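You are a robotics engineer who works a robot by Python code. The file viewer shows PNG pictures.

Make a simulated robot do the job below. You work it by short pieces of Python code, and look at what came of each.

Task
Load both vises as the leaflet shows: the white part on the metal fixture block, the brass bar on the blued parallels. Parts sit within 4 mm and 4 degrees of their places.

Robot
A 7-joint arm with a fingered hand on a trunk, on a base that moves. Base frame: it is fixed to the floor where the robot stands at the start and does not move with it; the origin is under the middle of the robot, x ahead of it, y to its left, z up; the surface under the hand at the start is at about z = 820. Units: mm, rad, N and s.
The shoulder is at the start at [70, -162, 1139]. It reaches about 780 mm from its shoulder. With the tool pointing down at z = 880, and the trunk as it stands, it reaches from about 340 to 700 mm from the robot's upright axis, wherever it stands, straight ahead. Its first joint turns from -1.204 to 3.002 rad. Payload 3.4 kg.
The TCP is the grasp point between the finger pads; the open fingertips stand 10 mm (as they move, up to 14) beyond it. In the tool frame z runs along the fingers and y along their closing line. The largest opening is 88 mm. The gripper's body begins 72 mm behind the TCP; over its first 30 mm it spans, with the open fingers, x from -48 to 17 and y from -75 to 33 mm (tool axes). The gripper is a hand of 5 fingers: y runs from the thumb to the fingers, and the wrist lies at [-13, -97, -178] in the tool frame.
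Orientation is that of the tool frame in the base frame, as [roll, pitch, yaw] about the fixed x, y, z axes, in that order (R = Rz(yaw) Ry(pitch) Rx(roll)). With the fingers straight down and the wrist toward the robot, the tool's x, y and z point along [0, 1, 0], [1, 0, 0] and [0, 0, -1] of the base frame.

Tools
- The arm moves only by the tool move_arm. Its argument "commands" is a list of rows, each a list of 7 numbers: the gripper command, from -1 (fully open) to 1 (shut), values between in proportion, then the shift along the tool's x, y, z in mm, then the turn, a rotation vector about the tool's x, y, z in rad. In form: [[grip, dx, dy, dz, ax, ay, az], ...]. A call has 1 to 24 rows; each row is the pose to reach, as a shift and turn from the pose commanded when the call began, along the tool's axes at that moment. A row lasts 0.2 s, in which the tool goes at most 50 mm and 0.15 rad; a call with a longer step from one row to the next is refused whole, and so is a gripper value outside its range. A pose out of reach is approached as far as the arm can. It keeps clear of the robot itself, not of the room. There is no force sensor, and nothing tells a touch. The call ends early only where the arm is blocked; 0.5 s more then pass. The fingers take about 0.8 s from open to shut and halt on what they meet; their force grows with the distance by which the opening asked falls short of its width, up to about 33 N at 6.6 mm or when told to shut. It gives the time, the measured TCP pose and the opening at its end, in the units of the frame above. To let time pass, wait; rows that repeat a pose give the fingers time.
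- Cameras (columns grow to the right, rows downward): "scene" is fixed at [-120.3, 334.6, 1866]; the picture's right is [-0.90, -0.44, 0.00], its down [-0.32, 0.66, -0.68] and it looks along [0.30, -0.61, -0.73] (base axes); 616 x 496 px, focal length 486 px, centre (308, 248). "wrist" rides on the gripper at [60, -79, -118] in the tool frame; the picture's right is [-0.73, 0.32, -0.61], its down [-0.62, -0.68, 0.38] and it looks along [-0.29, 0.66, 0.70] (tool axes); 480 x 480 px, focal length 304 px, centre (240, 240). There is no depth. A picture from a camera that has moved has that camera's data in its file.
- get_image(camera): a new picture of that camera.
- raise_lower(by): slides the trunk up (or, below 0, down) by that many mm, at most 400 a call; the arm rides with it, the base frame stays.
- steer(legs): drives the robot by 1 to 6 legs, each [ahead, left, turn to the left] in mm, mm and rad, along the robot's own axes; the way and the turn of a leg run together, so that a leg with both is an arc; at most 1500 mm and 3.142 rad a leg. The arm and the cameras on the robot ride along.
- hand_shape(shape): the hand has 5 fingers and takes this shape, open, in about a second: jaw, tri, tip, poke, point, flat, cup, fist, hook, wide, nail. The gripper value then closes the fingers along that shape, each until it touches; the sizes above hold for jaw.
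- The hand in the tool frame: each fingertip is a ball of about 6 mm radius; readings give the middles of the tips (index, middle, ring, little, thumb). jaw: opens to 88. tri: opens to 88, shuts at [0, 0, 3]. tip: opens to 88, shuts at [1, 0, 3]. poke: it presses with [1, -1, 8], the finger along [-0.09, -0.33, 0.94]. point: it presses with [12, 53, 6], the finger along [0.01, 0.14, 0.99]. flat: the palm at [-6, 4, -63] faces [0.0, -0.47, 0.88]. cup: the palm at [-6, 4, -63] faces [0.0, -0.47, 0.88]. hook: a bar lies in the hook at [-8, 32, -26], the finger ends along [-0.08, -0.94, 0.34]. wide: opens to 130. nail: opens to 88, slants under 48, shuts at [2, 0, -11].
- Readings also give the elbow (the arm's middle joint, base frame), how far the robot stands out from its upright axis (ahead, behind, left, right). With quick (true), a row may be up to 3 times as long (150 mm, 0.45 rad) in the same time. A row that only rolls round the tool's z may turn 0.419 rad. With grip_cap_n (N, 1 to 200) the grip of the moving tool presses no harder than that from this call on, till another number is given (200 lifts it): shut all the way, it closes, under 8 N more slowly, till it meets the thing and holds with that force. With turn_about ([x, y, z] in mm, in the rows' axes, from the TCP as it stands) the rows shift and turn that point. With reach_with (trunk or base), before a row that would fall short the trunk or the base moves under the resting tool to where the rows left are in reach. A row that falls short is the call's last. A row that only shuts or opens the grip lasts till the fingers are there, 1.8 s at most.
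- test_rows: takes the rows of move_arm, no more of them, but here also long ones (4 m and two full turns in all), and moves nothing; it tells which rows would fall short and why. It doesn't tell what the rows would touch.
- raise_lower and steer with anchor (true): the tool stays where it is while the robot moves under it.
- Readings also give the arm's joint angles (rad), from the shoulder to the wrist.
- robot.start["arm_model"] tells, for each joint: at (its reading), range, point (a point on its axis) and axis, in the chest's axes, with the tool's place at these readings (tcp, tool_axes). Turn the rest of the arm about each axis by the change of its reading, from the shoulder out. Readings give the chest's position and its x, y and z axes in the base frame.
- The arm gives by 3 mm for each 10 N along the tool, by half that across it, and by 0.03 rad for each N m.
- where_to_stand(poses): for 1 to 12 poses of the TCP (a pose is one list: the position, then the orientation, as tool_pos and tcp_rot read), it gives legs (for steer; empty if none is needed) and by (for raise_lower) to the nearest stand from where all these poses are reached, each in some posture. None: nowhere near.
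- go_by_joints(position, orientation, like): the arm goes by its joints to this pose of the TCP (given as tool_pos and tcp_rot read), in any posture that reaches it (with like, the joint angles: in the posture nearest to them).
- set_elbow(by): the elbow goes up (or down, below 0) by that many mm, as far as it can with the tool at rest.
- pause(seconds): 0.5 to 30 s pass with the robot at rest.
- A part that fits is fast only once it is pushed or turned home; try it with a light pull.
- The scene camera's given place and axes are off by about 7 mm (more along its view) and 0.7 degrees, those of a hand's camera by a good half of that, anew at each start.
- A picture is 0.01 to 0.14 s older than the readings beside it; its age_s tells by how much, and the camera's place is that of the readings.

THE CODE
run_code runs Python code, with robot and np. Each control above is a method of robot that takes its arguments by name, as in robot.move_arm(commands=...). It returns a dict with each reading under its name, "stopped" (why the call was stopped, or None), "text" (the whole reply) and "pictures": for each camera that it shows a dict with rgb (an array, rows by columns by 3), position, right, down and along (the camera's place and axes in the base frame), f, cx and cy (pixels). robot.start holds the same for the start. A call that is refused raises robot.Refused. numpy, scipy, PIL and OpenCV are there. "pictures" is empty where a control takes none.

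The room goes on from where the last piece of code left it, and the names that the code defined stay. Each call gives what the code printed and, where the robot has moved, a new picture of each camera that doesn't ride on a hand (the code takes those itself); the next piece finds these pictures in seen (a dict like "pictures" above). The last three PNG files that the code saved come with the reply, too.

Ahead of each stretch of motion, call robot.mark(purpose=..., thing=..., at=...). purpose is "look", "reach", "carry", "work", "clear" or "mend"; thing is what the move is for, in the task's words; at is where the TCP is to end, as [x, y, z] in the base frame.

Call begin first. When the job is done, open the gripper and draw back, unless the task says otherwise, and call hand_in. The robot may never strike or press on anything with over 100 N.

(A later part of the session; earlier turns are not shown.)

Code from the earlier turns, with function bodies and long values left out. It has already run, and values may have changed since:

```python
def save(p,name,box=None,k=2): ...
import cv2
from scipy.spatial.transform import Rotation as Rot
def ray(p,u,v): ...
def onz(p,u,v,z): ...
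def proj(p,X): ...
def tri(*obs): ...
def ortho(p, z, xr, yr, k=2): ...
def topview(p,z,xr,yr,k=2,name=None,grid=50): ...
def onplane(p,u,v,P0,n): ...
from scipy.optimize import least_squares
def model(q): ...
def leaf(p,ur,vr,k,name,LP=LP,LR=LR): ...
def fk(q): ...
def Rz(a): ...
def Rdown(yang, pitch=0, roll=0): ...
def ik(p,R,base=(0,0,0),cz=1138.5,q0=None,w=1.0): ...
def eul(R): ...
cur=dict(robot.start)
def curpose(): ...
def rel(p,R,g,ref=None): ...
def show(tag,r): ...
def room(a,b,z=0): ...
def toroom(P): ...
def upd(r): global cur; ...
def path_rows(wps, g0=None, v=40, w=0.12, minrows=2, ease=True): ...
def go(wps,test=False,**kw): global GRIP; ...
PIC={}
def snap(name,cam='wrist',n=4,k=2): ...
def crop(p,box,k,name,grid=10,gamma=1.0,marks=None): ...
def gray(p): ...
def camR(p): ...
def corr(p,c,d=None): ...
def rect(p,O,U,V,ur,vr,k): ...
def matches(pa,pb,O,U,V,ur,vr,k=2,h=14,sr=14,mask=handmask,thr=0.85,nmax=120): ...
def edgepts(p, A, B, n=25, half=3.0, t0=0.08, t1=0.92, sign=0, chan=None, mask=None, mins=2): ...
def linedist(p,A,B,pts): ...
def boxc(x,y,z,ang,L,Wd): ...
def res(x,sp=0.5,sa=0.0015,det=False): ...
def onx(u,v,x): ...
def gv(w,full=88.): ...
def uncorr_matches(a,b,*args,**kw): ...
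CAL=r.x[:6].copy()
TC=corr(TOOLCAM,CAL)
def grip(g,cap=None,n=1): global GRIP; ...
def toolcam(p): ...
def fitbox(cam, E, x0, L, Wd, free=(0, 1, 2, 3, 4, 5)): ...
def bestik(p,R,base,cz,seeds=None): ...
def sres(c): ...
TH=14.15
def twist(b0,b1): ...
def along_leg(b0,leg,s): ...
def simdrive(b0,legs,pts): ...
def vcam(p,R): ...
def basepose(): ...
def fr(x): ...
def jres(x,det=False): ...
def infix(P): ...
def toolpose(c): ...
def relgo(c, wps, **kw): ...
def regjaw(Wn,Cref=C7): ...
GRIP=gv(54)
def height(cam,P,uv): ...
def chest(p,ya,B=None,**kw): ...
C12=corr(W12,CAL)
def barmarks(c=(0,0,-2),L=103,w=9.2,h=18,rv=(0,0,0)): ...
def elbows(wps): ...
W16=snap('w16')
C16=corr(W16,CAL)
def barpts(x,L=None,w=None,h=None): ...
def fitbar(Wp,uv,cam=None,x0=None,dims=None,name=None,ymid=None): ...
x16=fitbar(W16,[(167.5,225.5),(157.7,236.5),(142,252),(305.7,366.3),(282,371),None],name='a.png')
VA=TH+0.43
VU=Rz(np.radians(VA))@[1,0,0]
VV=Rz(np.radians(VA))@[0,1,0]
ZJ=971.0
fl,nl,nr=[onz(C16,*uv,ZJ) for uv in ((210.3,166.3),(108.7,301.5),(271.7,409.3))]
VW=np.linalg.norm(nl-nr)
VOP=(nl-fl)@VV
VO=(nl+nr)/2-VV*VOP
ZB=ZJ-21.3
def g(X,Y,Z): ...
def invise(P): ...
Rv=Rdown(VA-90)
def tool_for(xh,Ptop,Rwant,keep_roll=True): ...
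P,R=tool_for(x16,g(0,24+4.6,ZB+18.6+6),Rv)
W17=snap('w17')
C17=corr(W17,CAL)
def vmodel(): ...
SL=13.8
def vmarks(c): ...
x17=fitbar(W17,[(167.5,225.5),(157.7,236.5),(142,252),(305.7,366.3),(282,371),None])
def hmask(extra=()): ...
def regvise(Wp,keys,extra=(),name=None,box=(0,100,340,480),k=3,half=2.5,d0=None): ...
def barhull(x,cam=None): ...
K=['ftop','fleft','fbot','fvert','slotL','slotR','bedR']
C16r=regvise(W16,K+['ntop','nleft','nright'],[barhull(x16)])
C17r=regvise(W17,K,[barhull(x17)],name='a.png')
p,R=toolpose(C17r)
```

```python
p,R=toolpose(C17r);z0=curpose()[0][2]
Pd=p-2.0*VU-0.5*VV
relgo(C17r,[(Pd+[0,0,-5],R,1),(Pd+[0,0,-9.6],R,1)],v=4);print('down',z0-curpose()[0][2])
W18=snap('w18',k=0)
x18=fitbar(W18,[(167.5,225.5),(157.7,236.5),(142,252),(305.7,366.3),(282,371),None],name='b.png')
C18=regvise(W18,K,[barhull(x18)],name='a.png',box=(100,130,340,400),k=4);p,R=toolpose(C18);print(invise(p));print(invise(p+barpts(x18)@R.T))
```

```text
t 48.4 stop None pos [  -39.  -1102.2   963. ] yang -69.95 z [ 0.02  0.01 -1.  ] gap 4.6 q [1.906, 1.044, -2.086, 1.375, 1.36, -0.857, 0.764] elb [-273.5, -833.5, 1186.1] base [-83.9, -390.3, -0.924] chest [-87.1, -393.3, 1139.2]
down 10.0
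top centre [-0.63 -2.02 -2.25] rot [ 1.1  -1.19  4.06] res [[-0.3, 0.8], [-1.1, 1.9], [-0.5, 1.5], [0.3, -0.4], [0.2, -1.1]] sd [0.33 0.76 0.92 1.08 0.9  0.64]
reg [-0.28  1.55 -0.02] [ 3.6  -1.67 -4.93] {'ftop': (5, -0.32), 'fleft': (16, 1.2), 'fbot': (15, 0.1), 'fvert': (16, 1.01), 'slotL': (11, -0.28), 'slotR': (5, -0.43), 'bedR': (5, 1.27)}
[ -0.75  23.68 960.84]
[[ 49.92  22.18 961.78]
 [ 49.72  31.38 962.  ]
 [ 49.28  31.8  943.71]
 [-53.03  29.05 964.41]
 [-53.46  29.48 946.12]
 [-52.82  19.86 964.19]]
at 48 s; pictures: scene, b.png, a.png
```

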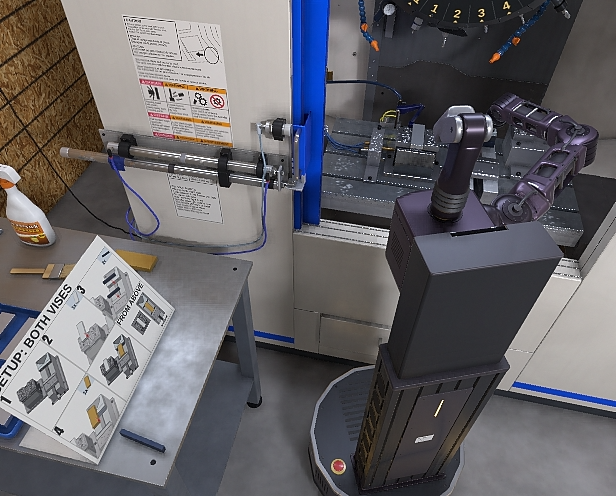

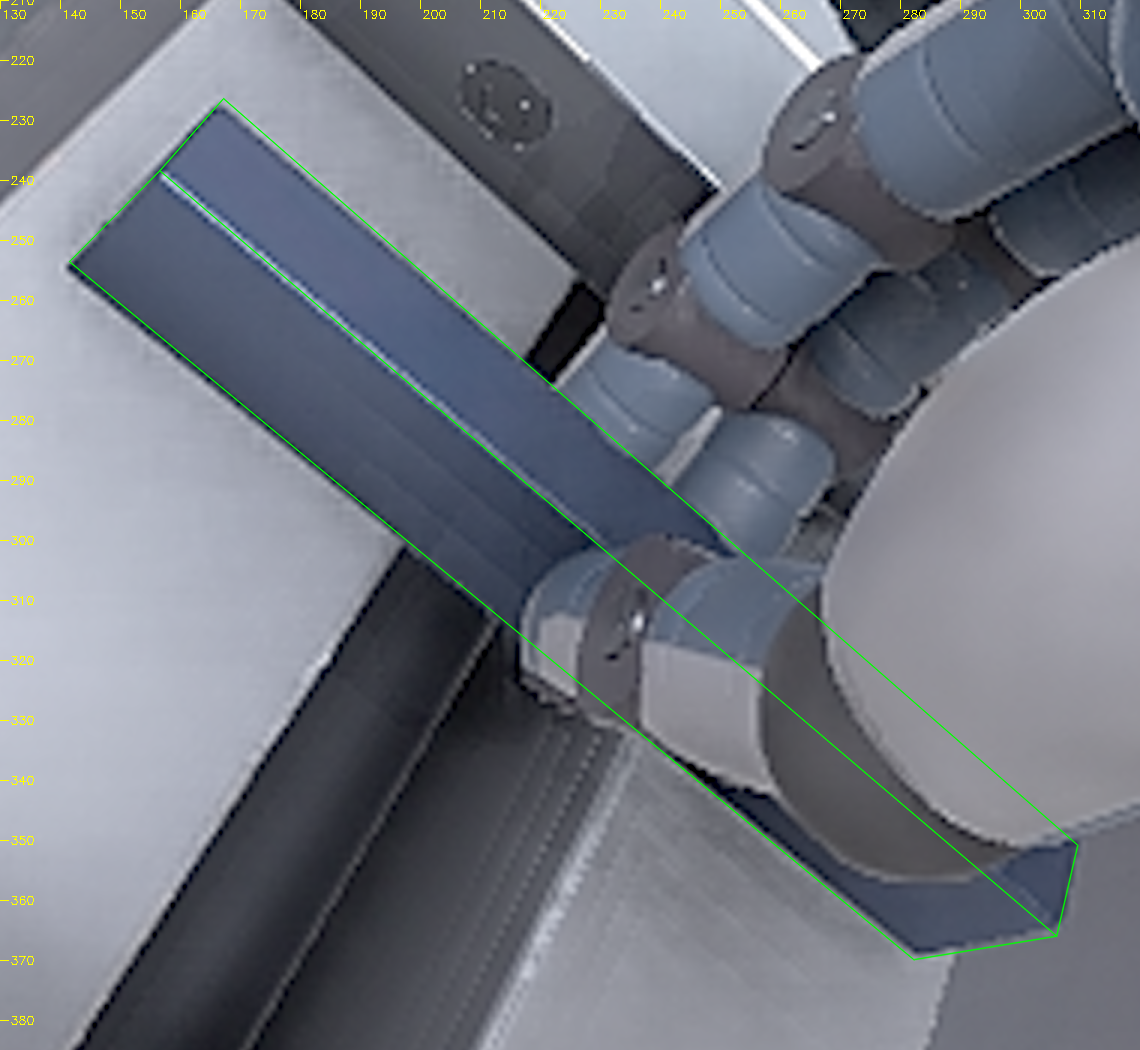

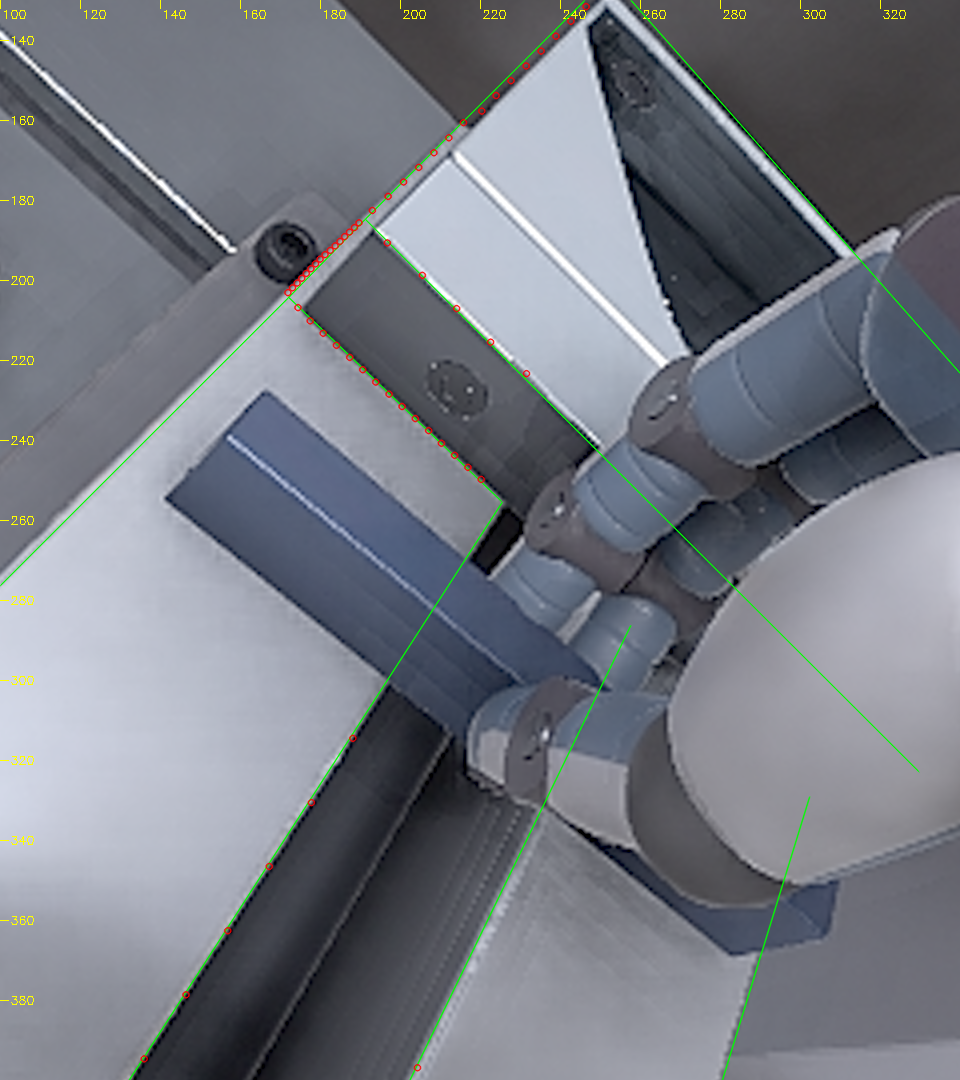

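```python
def initd(Wp,pairs):
    X=np.array([a for a,b in pairs]);U_=np.array([b for a,b in pairs])
    return least_squares(lambda d:np.r_[(proj(corr(Wp,CAL,d),X)-U_).ravel()/0.7,d[:3]/0.0025,d[3:]/1.5],np.zeros(6),x_scale='jac').x
w=VW/2
d=initd(W18,[(g(w,0,ZJ),(193,187.7)),(g(w,0,ZB),(175,207.3)),(g(SL,0,ZB),(226.5,257))]);print(d)
C18=regvise(W18,K,[barhull(x18)],name='a.png',box=(100,130,340,400),k=4,half=1.2,d0=d)
x18=fitbar(W18,[(166.5,227.5),(156.7,239),(141.2,254),(304.7,365),(282.5,369),None])
p,R=toolpose(C18);print(invise(p));print(invise(p+barpts(x18)@R.T),cur['fingertips'])
```

```text
[ 0.    0.    0.    1.16  1.09 -0.95]
reg [ 0.02 -0.2   0.8 ] [-0.69  0.15 -2.08] {'ftop': (5, -0.77), 'fleft': (16, -0.31), 'fbot': (14, 0.22), 'fvert': (16, -0.2), 'slotL': (11, 0.48), 'slotR': (6, 0.36), 'bedR': (5, -1.0)}
top centre [-0.79 -1.84 -2.11] rot [ 2.   -0.82  3.21] res [[0.3, -0.4], [-0.2, 0.3], [-0.3, 0.7], [1.5, -0.4], [-0.3, -0.0]] sd [0.2  0.63 0.79 0.87 0.62 0.42]
[  0.59  25.46 962.26]
[[ 51.1   25.27 964.87]
 [ 50.62  34.45 965.2 ]
 [ 50.84  35.12 946.91]
 [-52.03  29.13 963.82]
 [-51.82  29.79 945.53]
 [-51.55  19.95 963.49]] [[7.2, 6.7, 3.0], [-6.9, 5.6, 3.0], [-21.1, -3.9, -55.1], [-29.9, -5.0, -58.5], [-1.1, -8.9, 1.8]]
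at 48 s; pictures: a.png
```

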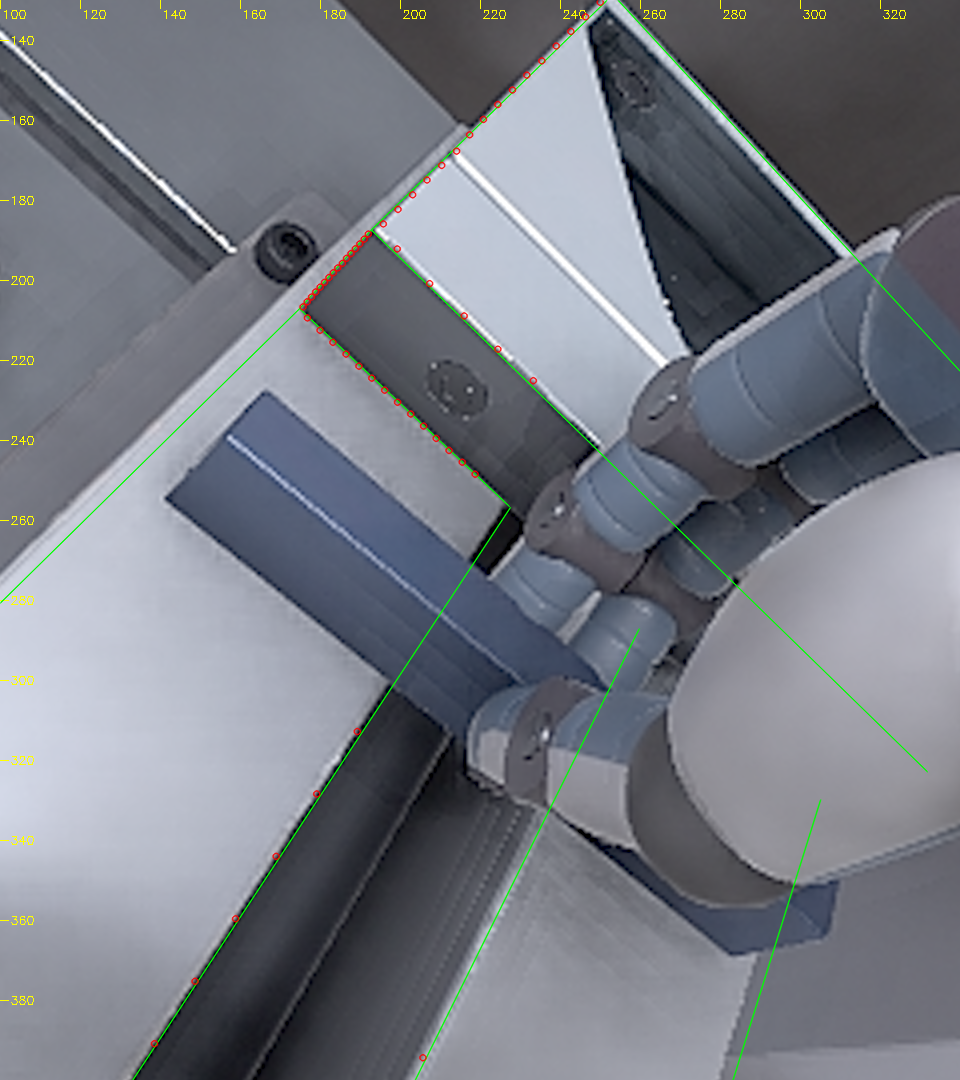

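```python
print('DIP',onx(237,257.5,14),'thumb IP',onx(233.5,316.5,8))
ZJ=969.5
fl,nl,nr=[onz(C16,*uv,ZJ) for uv in ((210.3,166.3),(108.7,301.5),(271.7,409.3))]
VW=np.linalg.norm(nl-nr);VOP=(nl-fl)@VV;VO=(nl+nr)/2-VV*VOP;VO[2]=0;ZB=ZJ-21.5;SL=14.0;print(toroom(VO),VW,VOP)
Rpush=Rdown(VA-90,pitch=20)
tipm=np.array([0,31.8,3.6])   # middle of the two fingertips at opening 52
def push_pose(Y,zc,R=Rpush,tip=tipm,X=0): return g(X,Y,zc)-R@tip
print(invise(push_pose(44,ZB+7)),invise(push_pose(14,ZB+7)))
p,R=curpose()
wp=[(p+VV*1+[0,0,0.5],R,gv(12)),(p+VV*3+[0,0,2],R,gv(16)),(p+VV*3+[0,0,18],R,gv(16)),(push_pose(46,ZB+32),Rpush,gv(52)),(push_pose(44,ZB+7),Rpush,gv(52)),(push_pose(13,ZB+7),Rpush,gv(52))]
go(wp,test=True);elbows(wp)
```

```text
DIP [14.   12.23 -9.25] thumb IP [  8.   -21.29 -17.89]
[ -307.18 -1086.67     0.  ] 112.42970485485563 124.95522186393484
[ -0.    75.11 947.51] [ -0.    45.11 947.51]
6 every row is in reach
fingertips at the last pose, as now bent (base frame): [[-35.0, -1091.0, 948.0], [-49.0, -1093.0, 948.0], [-70.0, -1068.0, 999.0], [-80.0, -1069.0, 1002.0], [-45.0, -1078.0, 944.0]]
[ -307. -1041.   978.] m 0.42 e 0.0 elb [-499. -725. 1152.] wr [-331. -926. 1144.]
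[ -308. -1010.   971.] m 0.35 e 0.0 elb [-528. -697. 1126.] wr [-321. -858. 1104.]
[ -308. -1043.   948.] m 0.44 e 0.0 elb [-512. -712. 1110.] wr [-321. -891. 1081.]
at 48 s; pictures: scene
```

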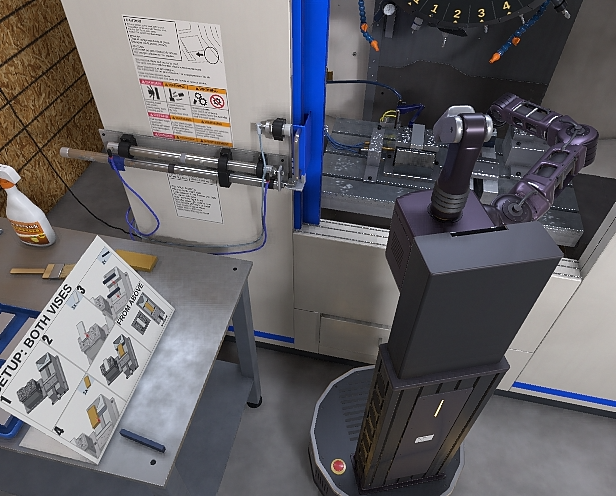

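```python
def thumb(w): return np.array([0.5,-(w/2+6.8),3.3])
def fing(w): return np.array([0,(w/2+5.8),3.4])
def at_tip(X,Y,Z,R,tip): return g(X,Y,Z)-R@tip
Rpush=Rdown(VA-90,pitch=19)
p,R=curpose();print(invise(p),invise(p+R@thumb(16)))
Rh=Rdown(VA-90+2.5,pitch=9)
steps=[(p+VV*1+[0,0,0.5],R,gv(12)),(p+VV*3+[0,0,2],R,gv(16)),
 (at_tip(0,46,ZB+23,Rh,thumb(16)),Rh,gv(16)),(at_tip(0,47,ZB+25,Rpush,thumb(22)),Rpush,gv(22)),
 (at_tip(0,48,ZB+21,Rpush,thumb(44)),Rpush,gv(44)),(at_tip(0,48,ZB+13,Rpush,thumb(66)),Rpush,gv(66)),(at_tip(0,46,ZB+8,Rpush,thumb(66)),Rpush,gv(66))]
for P,Q,gg in steps:
    w_=(1-gg)*44;print(invise(P),'thumb',invise(P+Q@thumb(w_)),'fing',invise(P+Q@fing(w_)))
rows=[rel(*s) for s in steps]
print(np.round(rows,2))
print(robot.test_rows(commands=rows+[rel(at_tip(0,14,ZB+8,Rpush,thumb(66)),Rpush,gv(66))])['text'])
```

```text
[  0.12  27.44 963.  ] [ -0.71  42.23 959.72]
[  0.12  28.44 963.5 ] thumb [ -0.52  41.24 960.22] fing [  1.33  16.71 960.09]
[  0.12  30.44 965.  ] thumb [ -0.71  45.23 961.72] fing [  1.52  16.72 961.59]
[  0.12  31.89 976.57] thumb [  0.  46. 971.] fing [  0.73  17.74 975.38]
[ -0.5   31.24 981.92] thumb [  0.  47. 973.] fing [ -0.5   14.25 984.17]
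[ -0.5   21.84 981.5 ] thumb [  0.  48. 969.] fing [ -0.5   -5.55 987.33]
[ -0.5   11.44 977.08] thumb [  0.  48. 961.] fing [ -0.5  -26.35 986.5 ]
[ -0.5    9.44 972.08] thumb [  0.  46. 956.] fing [ -0.5  -28.35 981.5 ]
[[  0.73   0.11  -1.    -0.5    0.     0.     0.  ]
 [  0.64   0.34  -2.99  -1.99   0.     0.     0.  ]
 [  0.64   0.76  -4.43 -13.56  -0.16  -0.03   0.05]
 [  0.5    0.22  -3.85 -18.91  -0.33  -0.04   0.09]
 [  0.    -0.69   5.5  -18.52  -0.33  -0.04   0.09]
 [ -0.5   -1.79  15.86 -14.14  -0.33  -0.04   0.09]
 [ -0.5   -2.11  17.85  -9.14  -0.33  -0.04   0.09]]
every row is in reach
fingertips at the last pose, as now bent (base frame): [[-19.0, -1156.0, 973.0], [-33.0, -1158.0, 972.0], [-53.0, -1134.0, 1024.0], [-64.0, -1134.0, 1027.0], [-30.0, -1142.0, 968.0]]
at 48 s; pictures: scene
```

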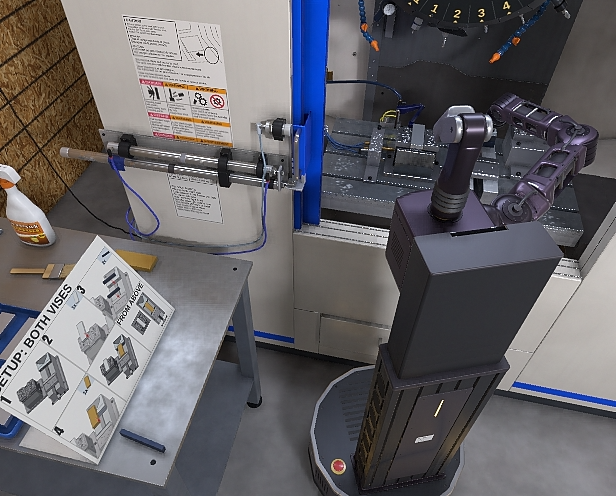

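```python
def rowsgo(steps,**kw):
    global GRIP
    rows=[rel(*s) for s in steps];r=robot.move_arm(commands=rows,**kw);GRIP=rows[-1][0]
    if r.get('stopped') or 'short' in r['text']: print(r['text'])
    return upd(r)
def T(X,Y,dz,yaw,pit,w_,tip=thumb):
    Q=Rdown(VA-90+yaw,pitch=pit);return (at_tip(X,Y,ZB+dz,Q,tip(w_)),Q,gv(w_))
steps=[(p+VV*1+[0,0,0.5],R,gv(12)),(p+VV*3+[0,0,2],R,gv(16)),T(0,46,21,4,6,16),T(0,47,26,2,12.5,18),T(0,49,26,0,19,34),T(0,51,22,0,19,52),T(0,50,16,0,19,66),T(0,46,8.5,0,19,66)]
robot.mark(purpose='work',thing='first blued parallel',at=list(T(0,15,8,0,19,66)[0]))
rowsgo(steps);print(cur['fingertips'])
W19=snap('w19');C19=corr(W19,CAL);p,R=toolpose(C19);print(invise(p),[invise(p+R@np.array(cur['fingertips'][i])) for i in (0,1,4)])
crop(W19,(90,170,350,450),4,'a.png',gamma=0.6,marks=vmarks(C19),grid=20)
```

```text
t 50.3 stop None pos [  -35.1 -1119.7   973.3] yang -75.60 z [ 0.08 -0.32 -0.94] gap 66.8 q [1.883, 1.11, -2.114, 1.592, 0.707, -0.803, 1.356] elb [-292.1, -828.2, 1176.2] base [-83.9, -390.3, -0.924] chest [-87.1, -393.1, 1139.0]
[[6.5, 39.3, 4.0], [-6.7, 37.6, 3.6], [-20.6, -5.6, -47.0], [-31.6, -7.1, -51.7], [0.0, -40.0, 3.3]]
[ -1.16  10.77 973.95] [array([  5.24, -27.69, 983.04]), array([ -7.96, -25.93, 982.82]), array([ -1.05,  47.49, 957.76])]
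at 50 s; pictures: scene, w19.png, a.png
```

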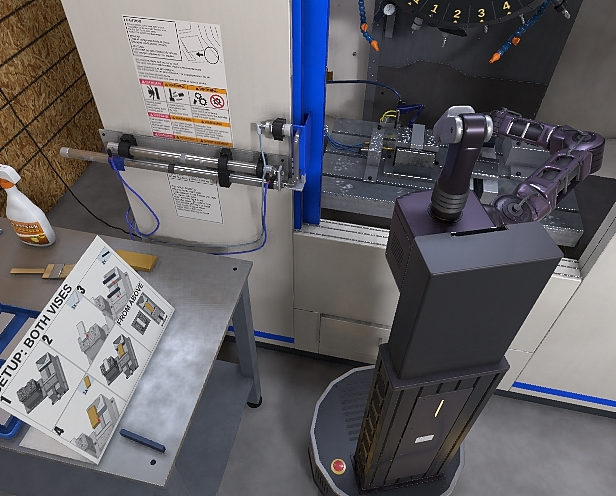

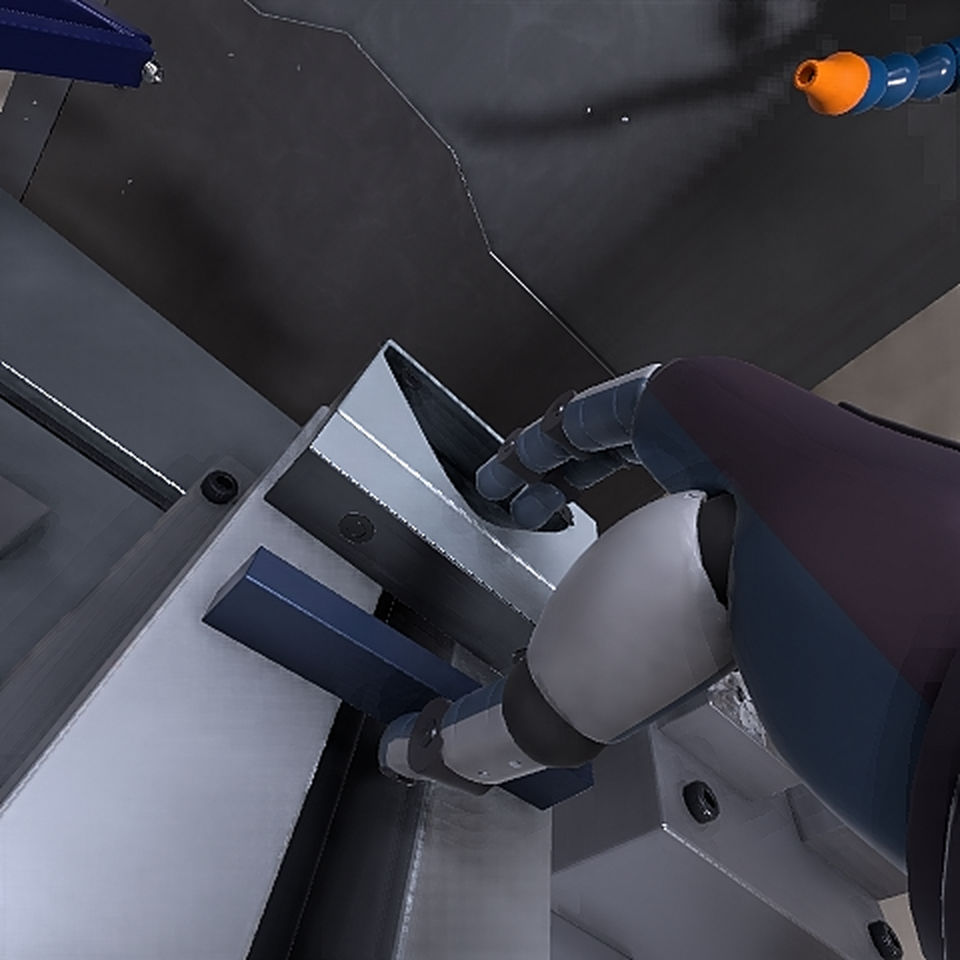

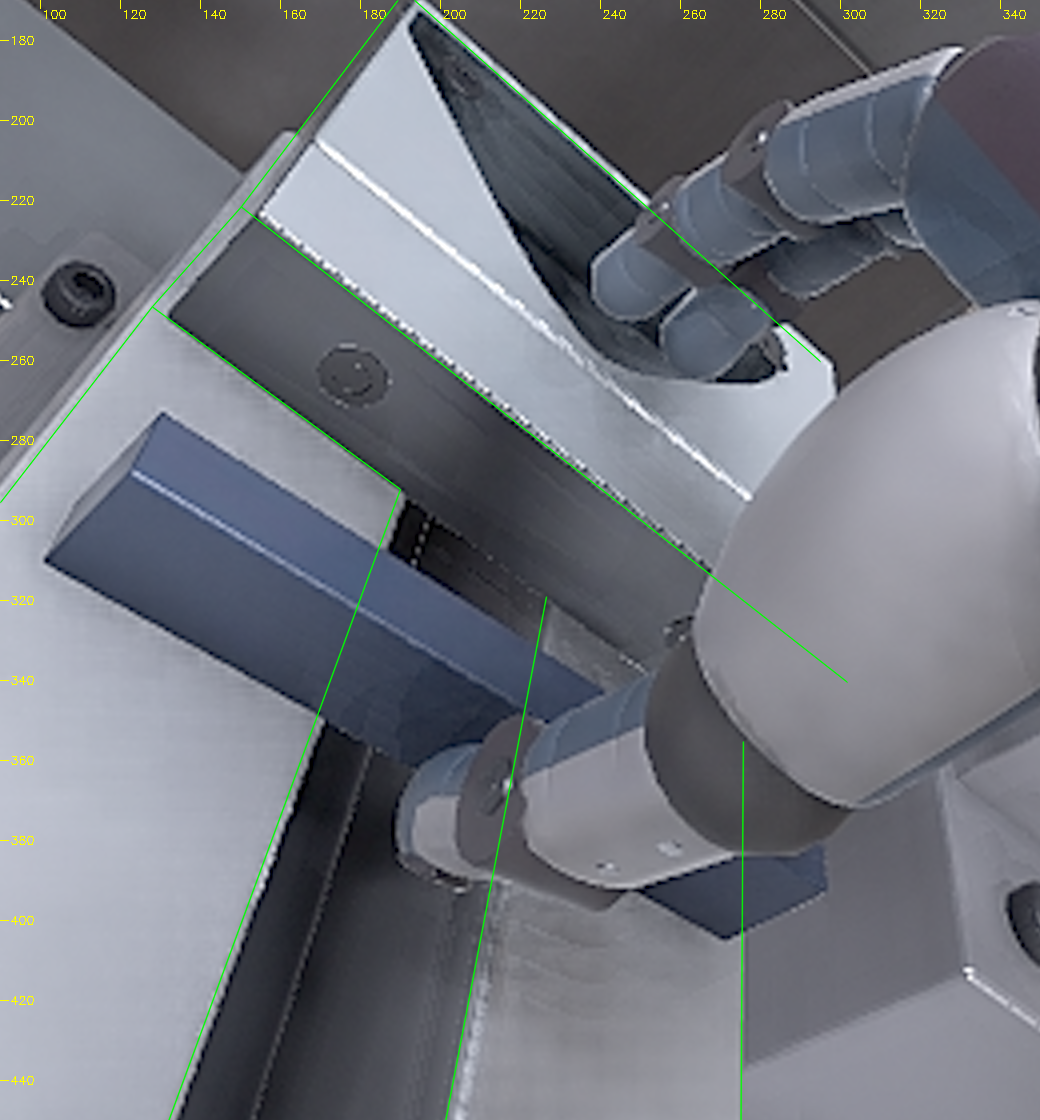

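```python
VOBS={'w16':dict(ftl=(210.3,166.3),fbl=(195.7,181),sl=(233,214.7),bk=(245.7,118.5),nl=(108.7,301.5),nr=(271.7,409.3),screw=(224.3,194.3),bolt=(181,172),slot=[(167.3,338.3),(190,293.5)],slotr=[(202.5,364),(216,330)],bedr=[(251.5,394.3),(263,357)]),
'w17':dict(ftl=(188,198.5),fbl=(171,216.7),sl=(219.5,263.5),bk=(246,139),screw=(208,235.5),bolt=(168.3,200.5),slot=[(196,301),(129,401.5),(79,479)],bedr=[(281,371),(246.5,479)],slotr=[(158,479),(200,393)]),
'w18':dict(ftl=(193,187.7),fbl=(175,207.3),sl=(226.5,257),screw=(214,227),bolt=(171.3,193),slot=[(197.3,301.3),(143,384)],bedr=[(289,369),(280.5,399)]),
'w19':dict(ftl=(154.7,223.3),fbl=(132,249),sl=(190.5,294),screw=(178.3,263.7),bolt=(109.7,243.3),bk=(194,169.7),sr=(226.5,320),slot=[(171,350.5),(134,449)],bedr=[(275.7,410),(275.3,449)],slotr=[(201.5,449),(209,410)])}
VO0=VO.copy();VA0=VA
def vres(x,det=False):
    ox,oy,da,zj,W_,op,h,sl,bk=x[:9];scr=x[9:11];bolt=x[11:14];cal=CAL+x[14:20]
    u=Rz(np.radians(VA0+da))@[1,0,0];v=Rz(np.radians(VA0+da))@[0,1,0];G=lambda X,Y,Z:VO0+(X+ox)*u+(Y+oy)*v+[0,0,Z]
    w=W_/2;zb=zj-h
    pts=dict(ftl=G(w,0,zj),fbl=G(w,0,zb),sl=G(sl,0,zb),sr=G(-sl,0,zb),bk=G(w,-bk,zj),nl=G(w,op,zj),nr=G(-w,op,zj),screw=G(scr[0],0,scr[1]),bolt=G(*bolt))
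    ln=dict(slot=(G(sl,0,zb),G(sl,90,zb)),slotr=(G(-sl,0,zb),G(-sl,90,zb)),bedr=(G(-w,0,zb),G(-w,90,zb)))
    o=[];cs={}
    for i,(n,ob) in enumerate(VOBS.items()):
        c=cs[n]=corr(PIC[n],cal,x[20+6*i:26+6*i])
        for k,uv in ob.items(): o+=list(proj(c,pts[k])-uv) if k in pts else list(linedist(c,*ln[k],np.array(uv)))
    if det: return cs,np.array(o)
    return np.r_[np.array(o)/0.4,x[14:17]/0.002,x[17:20]/0.8,(x[20:].reshape(-1,6)/[.002,.002,.002,.8,.8,.8]).ravel()]
rv=least_squares(vres,np.r_[0,0,0,970,112,124,21.5,14,84,32,959,68,-70,878,np.zeros(6+6*len(VOBS))],x_scale='jac',loss='soft_l1')
sd=np.sqrt(np.diag(np.linalg.inv(rv.jac.T@rv.jac)));print(rv.x[:14],sd[:14],np.degrees(rv.x[14:17]),rv.x[17:20],rv.x[20:].reshape(-1,6)*[57,57,57,1,1,1],sep='\n')
cs,o=vres(rv.x,True);print(o.std())
def setvise(x):
    global VO,VA,VU,VV,ZJ,VW,VOP,ZB,SL
    VA=VA0+x[2];VU=Rz(np.radians(VA))@[1,0,0];VV=Rz(np.radians(VA))@[0,1,0];VO=VO0+x[0]*VU+x[1]*VV;ZJ,VW,VOP=x[3:6];ZB=ZJ-x[6];SL=x[7]
setvise(rv.x);C19=cs['w19']
print('bar bottom',invise(onz(C19,101,310,ZB)),invise(onz(C19,271.3,404.7,ZB)))
b=onz(C19,101,310,ZB);hh=least_squares(lambda h:proj(C19,b+[0,0,h[0]])-[122.7,288],[18.]);print(hh.x,hh.fun)
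print('bar top',[invise(onz(C19,*uv,ZB+hh.x[0])) for uv in ((130.5,273),(122.7,288),(296.7,392))])
p,R=toolpose(C19);print(invise(p),[invise(p+R@np.array(cur['fingertips'][i])) for i in (0,1,4)])
```

```text
[ -1.43  -2.31  -0.34 968.86 113.12 126.62  22.69  14.08  85.8   32.91 957.42  68.85 -64.68 880.33]
[1.57 2.64 0.17 2.49 2.05 2.02 0.49 0.28 1.63 0.63 2.7  1.26 3.08 4.93]
[0.05 0.01 0.06]
[ 0.19 -0.13  0.01]
[[-0.02  0.01 -0.16 -0.07 -0.11  0.48]
 [-0.13 -0.05 -0.01 -0.72 -1.08 -0.71]
 [ 0.05  0.02  0.02  0.21  0.12 -0.47]
 [ 0.01 -0.02  0.13  0.46  1.03  0.7 ]]
0.44741900045634597
bar bottom [ 51.01  42.41 946.16] [-53.45  33.73 946.16]
[18.36] [-0.13 -0.13]
bar top [array([ 51.75,  33.26, 964.52]), array([ 50.93,  42.43, 964.52]), array([-53.58,  33.36, 964.52])]
[  1.24  13.63 974.87] [array([  7.95, -24.77, 984.  ]), array([ -5.26, -23.12, 983.76]), array([  1.07,  50.34, 958.64])]
at 50 s; pictures: none, as the robot has not moved
```

```python
rv=least_squares(lambda x:np.r_[vres(x),(x[4]-111.2)/0.3],rv.x,x_scale='jac',loss='soft_l1');print(rv.x[:14]);setvise(rv.x);cs,o=vres(rv.x,True);C19=cs['w19']
bl,br=invise(onz(C19,101,310,ZB)),invise(onz(C19,271.3,404.7,ZB));print(bl,br,np.linalg.norm(bl-br))
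p,R=toolpose(C19);tp=np.array([0.3,-39.9,3.3]);print(invise(p+R@tp))
Xc=(bl[0]+br[0])/2-0.35;Yc=(bl[1]+br[1])/2
wp=[(at_tip(Xc,Yc+7.5,ZB+7.5,R,tp),R,gv(66)),(at_tip(0,17,ZB+7.5,R,tp),R,gv(66)),(at_tip(0,13.3,ZB+7.5,R,tp),R,gv(66))]
relgo(C19,wp,v=5)
W20=snap('w20',k=0);C20=corr(W20,CAL);p,R=toolpose(C20);print(invise(p+R@tp),cur['fingertips'])
crop(W20,(70,200,330,450),4.5,'a.png',gamma=0.6,grid=10)
```

```text
[ -0.36  -0.13  -0.36 970.99 111.24 124.83  22.32  13.84  84.47  32.36 959.75  67.74 -63.76 883.8 ]
[ 50.15  41.72 948.67] [-52.54  33.16 948.67] 103.04761252309436
[  0.31  48.05 959.23]
t 52.4 stop None pos [  -28.5 -1153.    970.5] yang -75.62 z [ 0.08 -0.32 -0.94] gap 66.3 q [1.833, 1.023, -2.101, 1.391, 0.794, -0.702, 1.276] elb [-266.6, -838.6, 1172.7] base [-83.9, -390.3, -0.924] chest [-86.9, -392.9, 1139.0]
[ -0.81  12.37 955.18] [[6.5, 39.3, 4.0], [-7.4, 38.9, 3.3], [-20.6, -5.6, -47.0], [-31.6, -7.1, -51.7], [0.3, -40.4, 1.9]]
at 52 s; pictures: scene, a.png
```

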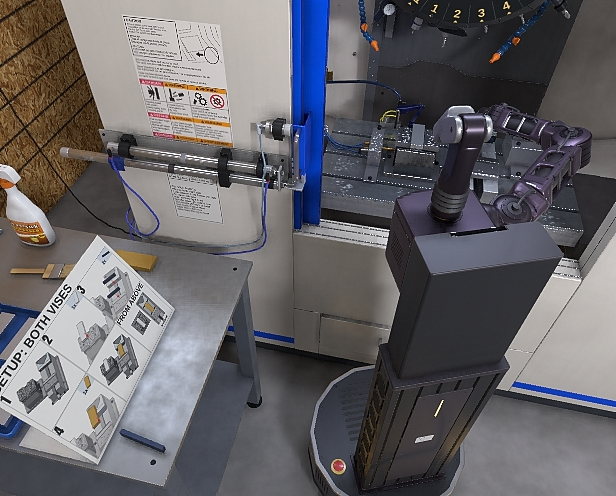

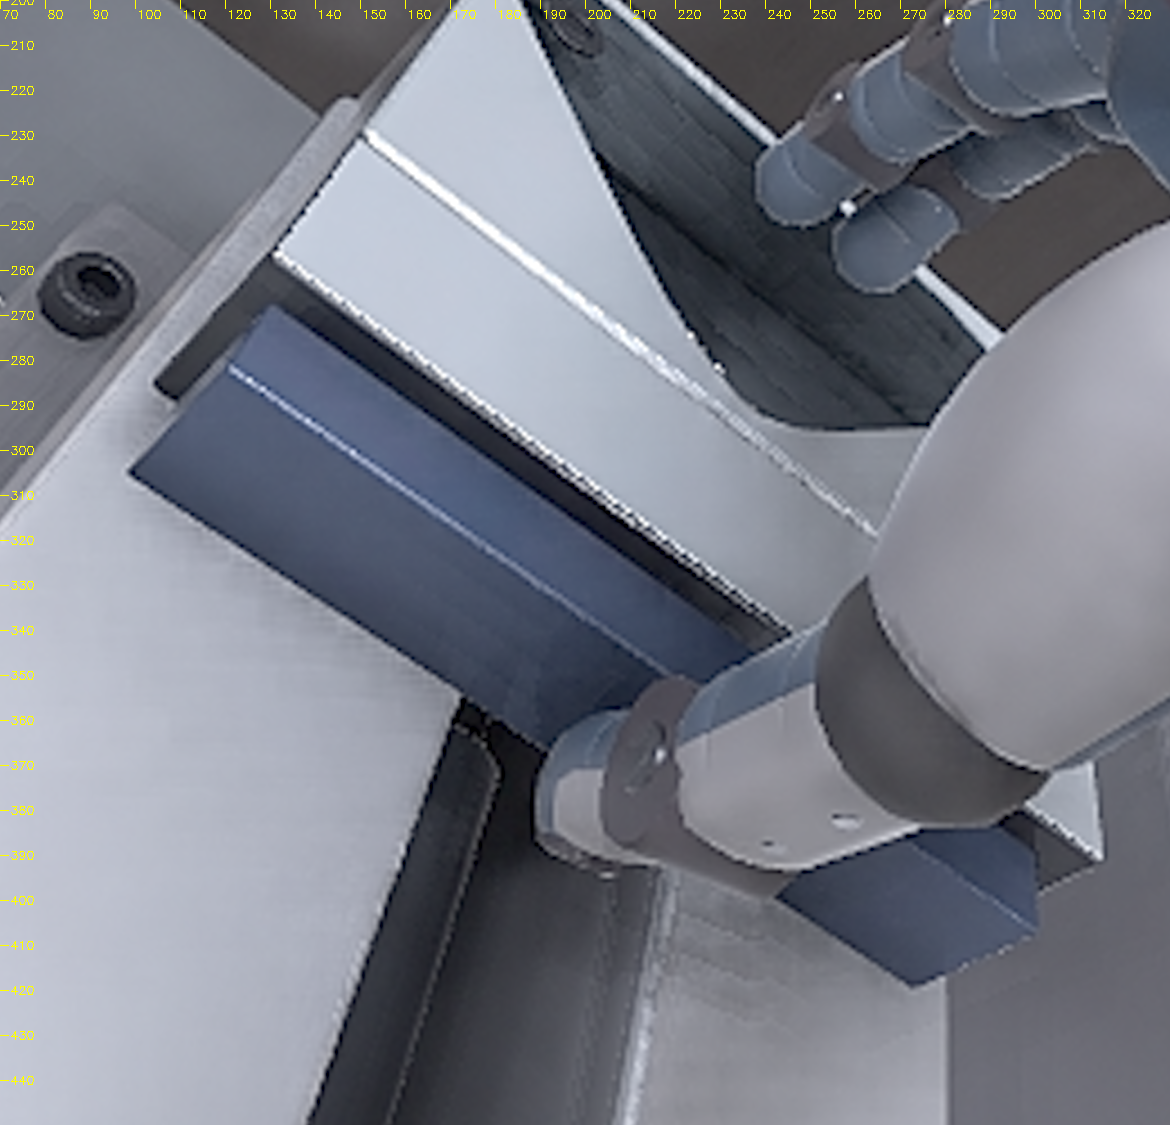

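```python
def regpts(Wp,pairs,lines=()):
    X=np.array([a for a,b in pairs]);U_=np.array([b for a,b in pairs])
    def fr(d):
        c=corr(Wp,CAL,d);o=list((proj(c,X)-U_).ravel())
        for A,B,uv in lines: o+=list(linedist(c,A,B,np.array(uv)))
        return np.r_[np.array(o)/0.4,d[:3]/0.003,d[3:]/1.5]
    r=least_squares(fr,np.zeros(6),x_scale='jac');print('reg',np.degrees(r.x[:3]),r.x[3:],'res',(r.fun[:-6]*0.4).round(1));return corr(Wp,CAL,r.x)
w=VW/2
C20=regpts(W20,[(g(w,0,ZJ),(130.5,256.7)),(g(w,0,ZB),(103.7,285.3)),(g(-w,0,ZJ),(315,391))],[(g(SL,0,ZB),g(SL,90,ZB),[(172.5,354.7),(138.5,449)]),(g(-w,0,ZB),g(-w,90,ZB),[(280.3,420),(280.3,449)])])
print('bottom',invise(onz(C20,98.5,304.7,ZB)),invise(onz(C20,273,419.7,ZB)))
print('top',[invise(onz(C20,*uv,ZB+18.1)) for uv in ((130.3,267.7),(120.7,281.5),(300.7,406.3),(300,391))])
p,R=toolpose(C20);print(invise(p+R@tp))
```

```text
reg [ 0.18 -0.06  0.05] [0.4  1.38 0.08] res [-0.3 -0.5 -0.1 -0.1 -1.5  0.4  0.4  0.3  0.5  0.5]
bottom [ 52.5    9.57 948.67] [-49.9    9.53 948.67]
top [array([ 52.57,   0.77, 966.77]), array([ 52.51,   9.59, 966.77]), array([-50.07,   8.84, 966.77]), array([-50.2 ,   0.95, 966.77])]
[  0.17  13.85 954.92]
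at 52 s; pictures: none, as the robot has not moved
```

```python
p,R=curpose();P,Rc=chest([358,-105,1025],78)
robot.mark(purpose='clear',thing='first blued parallel',at=list(P))
wp=[(p+VV*12+[0,0,10],R,gv(66)),(p+VV*45+[0,0,32],Rdown(VA-90+5,pitch=11),gv(58)),(room(-200,-895,1015),Rdown(-28),gv(40)),(P,Rc,gv(32))]
elbows(wp)
go(wp,w=0.14)
BS=np.r_[room(-55,-5)[:2],np.radians(-9)]
robot.mark(purpose='reach',thing='second blued parallel',at=[356.5,114.5,838])
b0=np.array(cur['robot x, y, heading']);simdrive(b0,[twist(b0,BS)],[[358,-105,0]])
upd(robot.steer(legs=[twist(b0,BS)]))
W21=snap('w21',k=0);C21=corr(W21,CAL);crop(W21,(120,100,300,260),6,'a.png',gamma=0.7)
S21=snap('s21','scene',k=0);crop(S21,(380,95,510,215),8,'b.png',gamma=0.7)
```

```text
[ -310. -1069.  1001.] m 0.46 e 0.0 elb [-492. -730. 1153.] wr [-333. -939. 1155.]
[ -273. -1009.  1007.] m 0.41 e 0.0 elb [-508. -716. 1152.] wr [-322. -900. 1171.]
[-234. -948. 1011.] m 0.38 e 0.0 elb [-514. -711. 1158.] wr [-303. -865. 1183.]
[-198. -889. 1015.] m 0.36 e 0.0 elb [-510. -713. 1166.] wr [-280. -836. 1193.]
[-179. -840. 1018.] m 0.38 e 0.0 elb [-513. -711. 1166.] wr [-273. -811. 1196.]
[-161. -791. 1021.] m 0.31 e 0.0 elb [-509. -715. 1168.] wr [-259. -789. 1199.]
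[-143. -743. 1024.] m 0.24 e 0.0 elb [-495. -725. 1174.] wr [-238. -767. 1202.]
t 56.0 stop None pos [  44.9 -741.3 1025.6] yang 24.82 z [ 0.  0. -1.] gap 31.9 q [2.1, 1.107, -1.939, 2.293, 1.99, -0.876, -0.291] elb [-296.5, -818.1, 1216.1] base [-83.9, -390.3, -0.924] chest [-86.8, -391.9, 1143.1]
0.12 [-147. -320.] h -47 [[-69.0, -685.0]]
0.25 [-121. -280.] h -42 [[-9.0, -636.0]]
0.38 [ -99. -238.] h -36 [[47.0, -581.0]]
0.50 [ -82. -193.] h -31 [[97.0, -521.0]]
0.62 [ -68. -147.] h -25 [[141.0, -457.0]]
0.75 [ -59. -100.] h -20 [[178.0, -388.0]]
0.88 [-55. -53.] h -14 [[209.0, -317.0]]
1.00 [-55.  -5.] h -9 [[233.0, -242.0]]
t 58.5 stop None pos [ 282.9 -182.2 1026. ] yang 68.71 z [ 0.    0.01 -1.  ] gap 31.9 q [2.1, 1.11, -1.939, 2.293, 1.99, -0.876, -0.293] elb [93.0, -478.1, 1213.9] base [-57.1, -20.5, -0.158] chest [-54.8, -22.8, 1141.9]
at 58 s; pictures: scene, a.png, b.png
```

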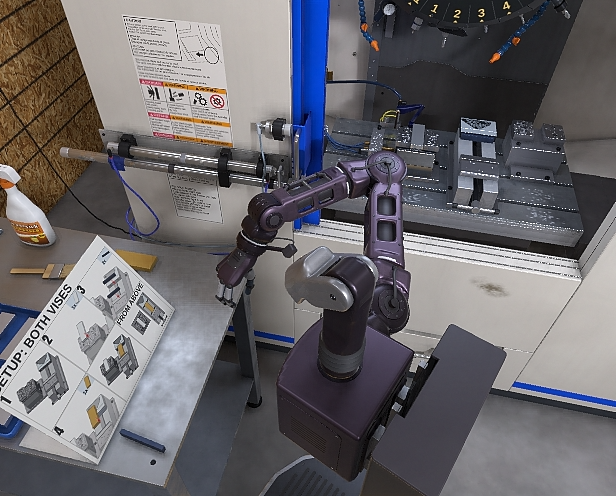

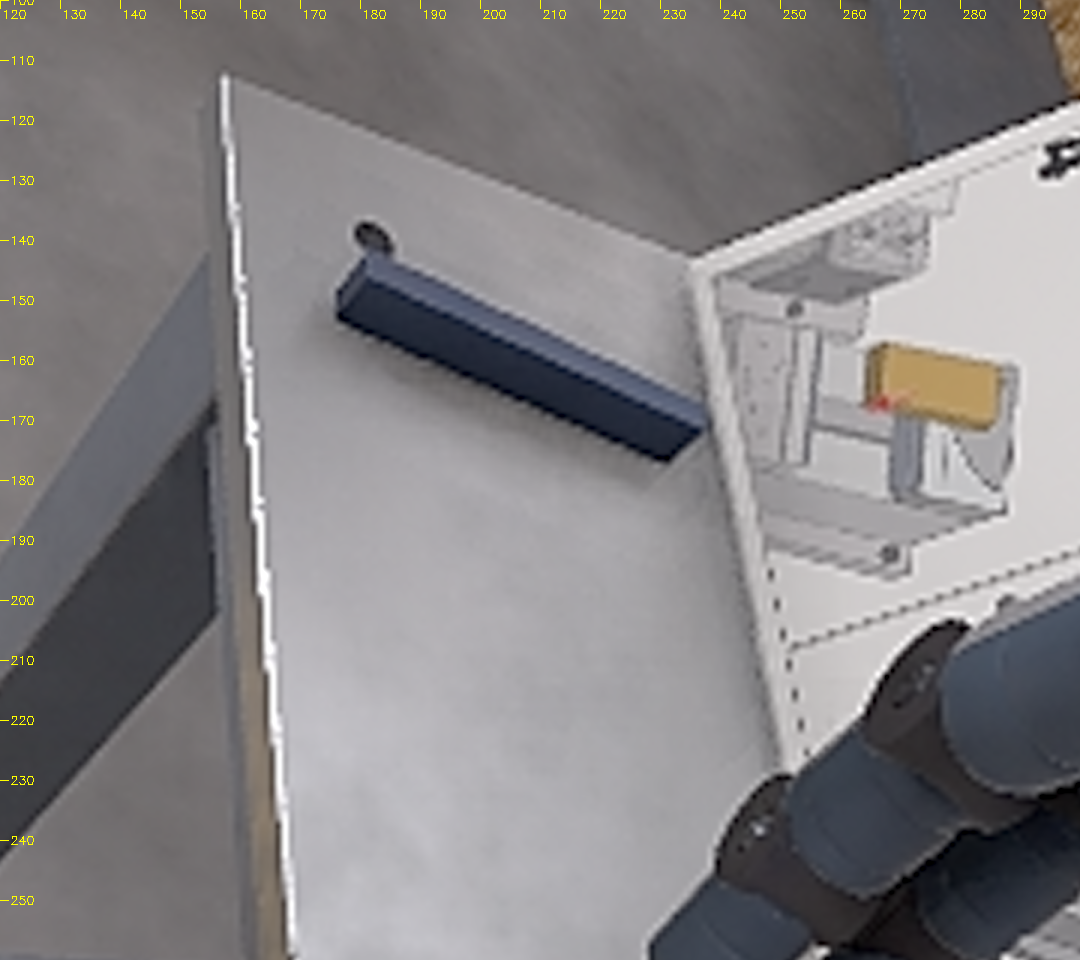

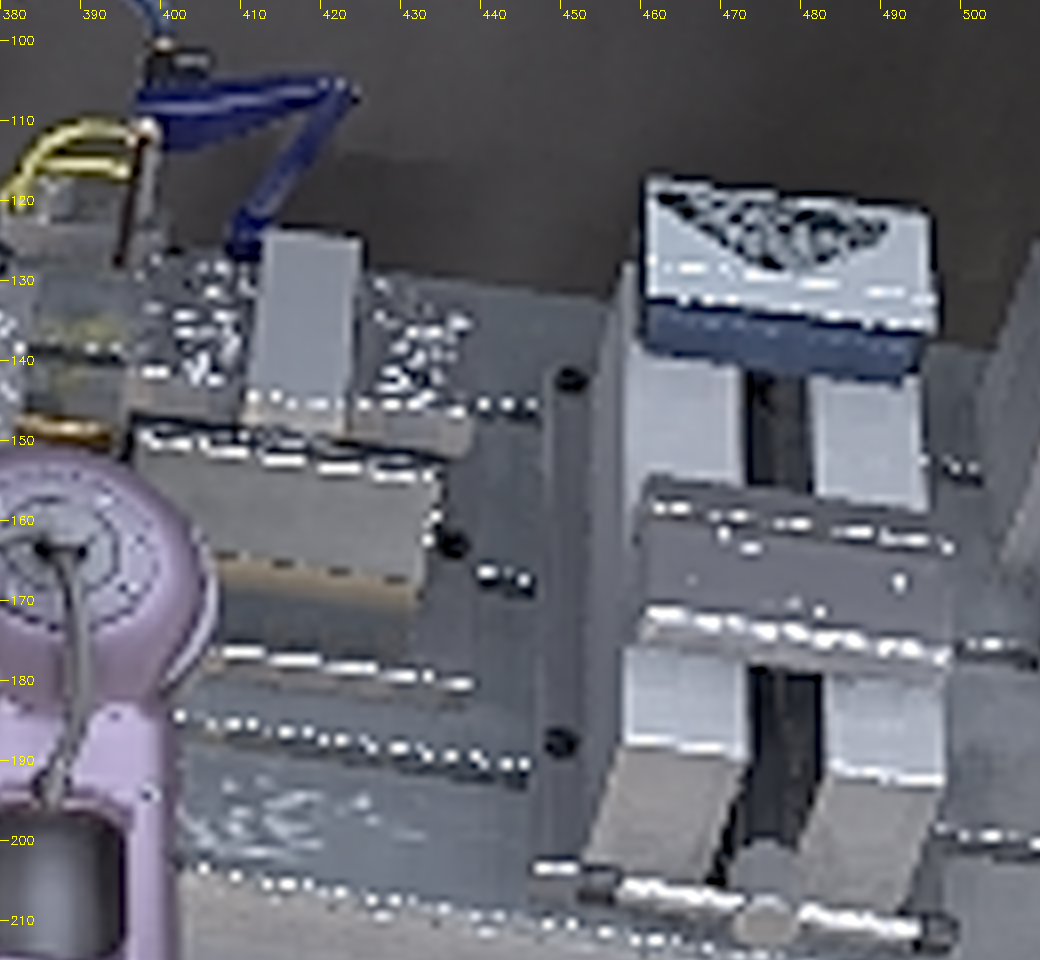

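```python
a=onz(C21,181,146,840);b=onz(C21,238,170.5,840);print(a,b,np.linalg.norm(a-b),np.degrees(np.arctan2(*(b-a)[1::-1])))
a2=onz(C12,183.5,150,840);b2=onz(C12,239.7,177.5,840);print(a2,b2,np.degrees(np.arctan2(*(b2-a2)[1::-1])))
P2=np.array([356.4,114.4,840]);A2=6.7
go([([345,75,900],Rdown(91),gv(32)),(P2+[0,0,24],Rdown(A2+90),gv(32))],w=0.14)
W22=snap('w22',k=0);C22=corr(W22,CAL);P2c=boxc(*P2,A2,102.8,9.2)
crop(W22,(100,210,300,400),6,'a.png',gamma=0.7,marks=[proj(C22,P2c[[0,1,2,3,0]])])
```

```text
[306.06 104.83 840.  ] [409.87 119.57 840.  ] 104.84689425054002 8.081677055231848
[306.95 105.12 840.  ] [408.46 117.08 840.  ] 6.716468895872458
t 61.5 stop None pos [356.2 114.2 862.7] yang 96.68 z [-0.   -0.01 -1.  ] gap 31.9 q [1.515, 0.012, -1.864, 1.501, 1.859, -0.688, -0.532] elb [296.6, -215.2, 1114.8] base [-57.0, -20.5, -0.158] chest [-53.2, -20.5, 1143.3]
at 61 s; pictures: scene, a.png
```

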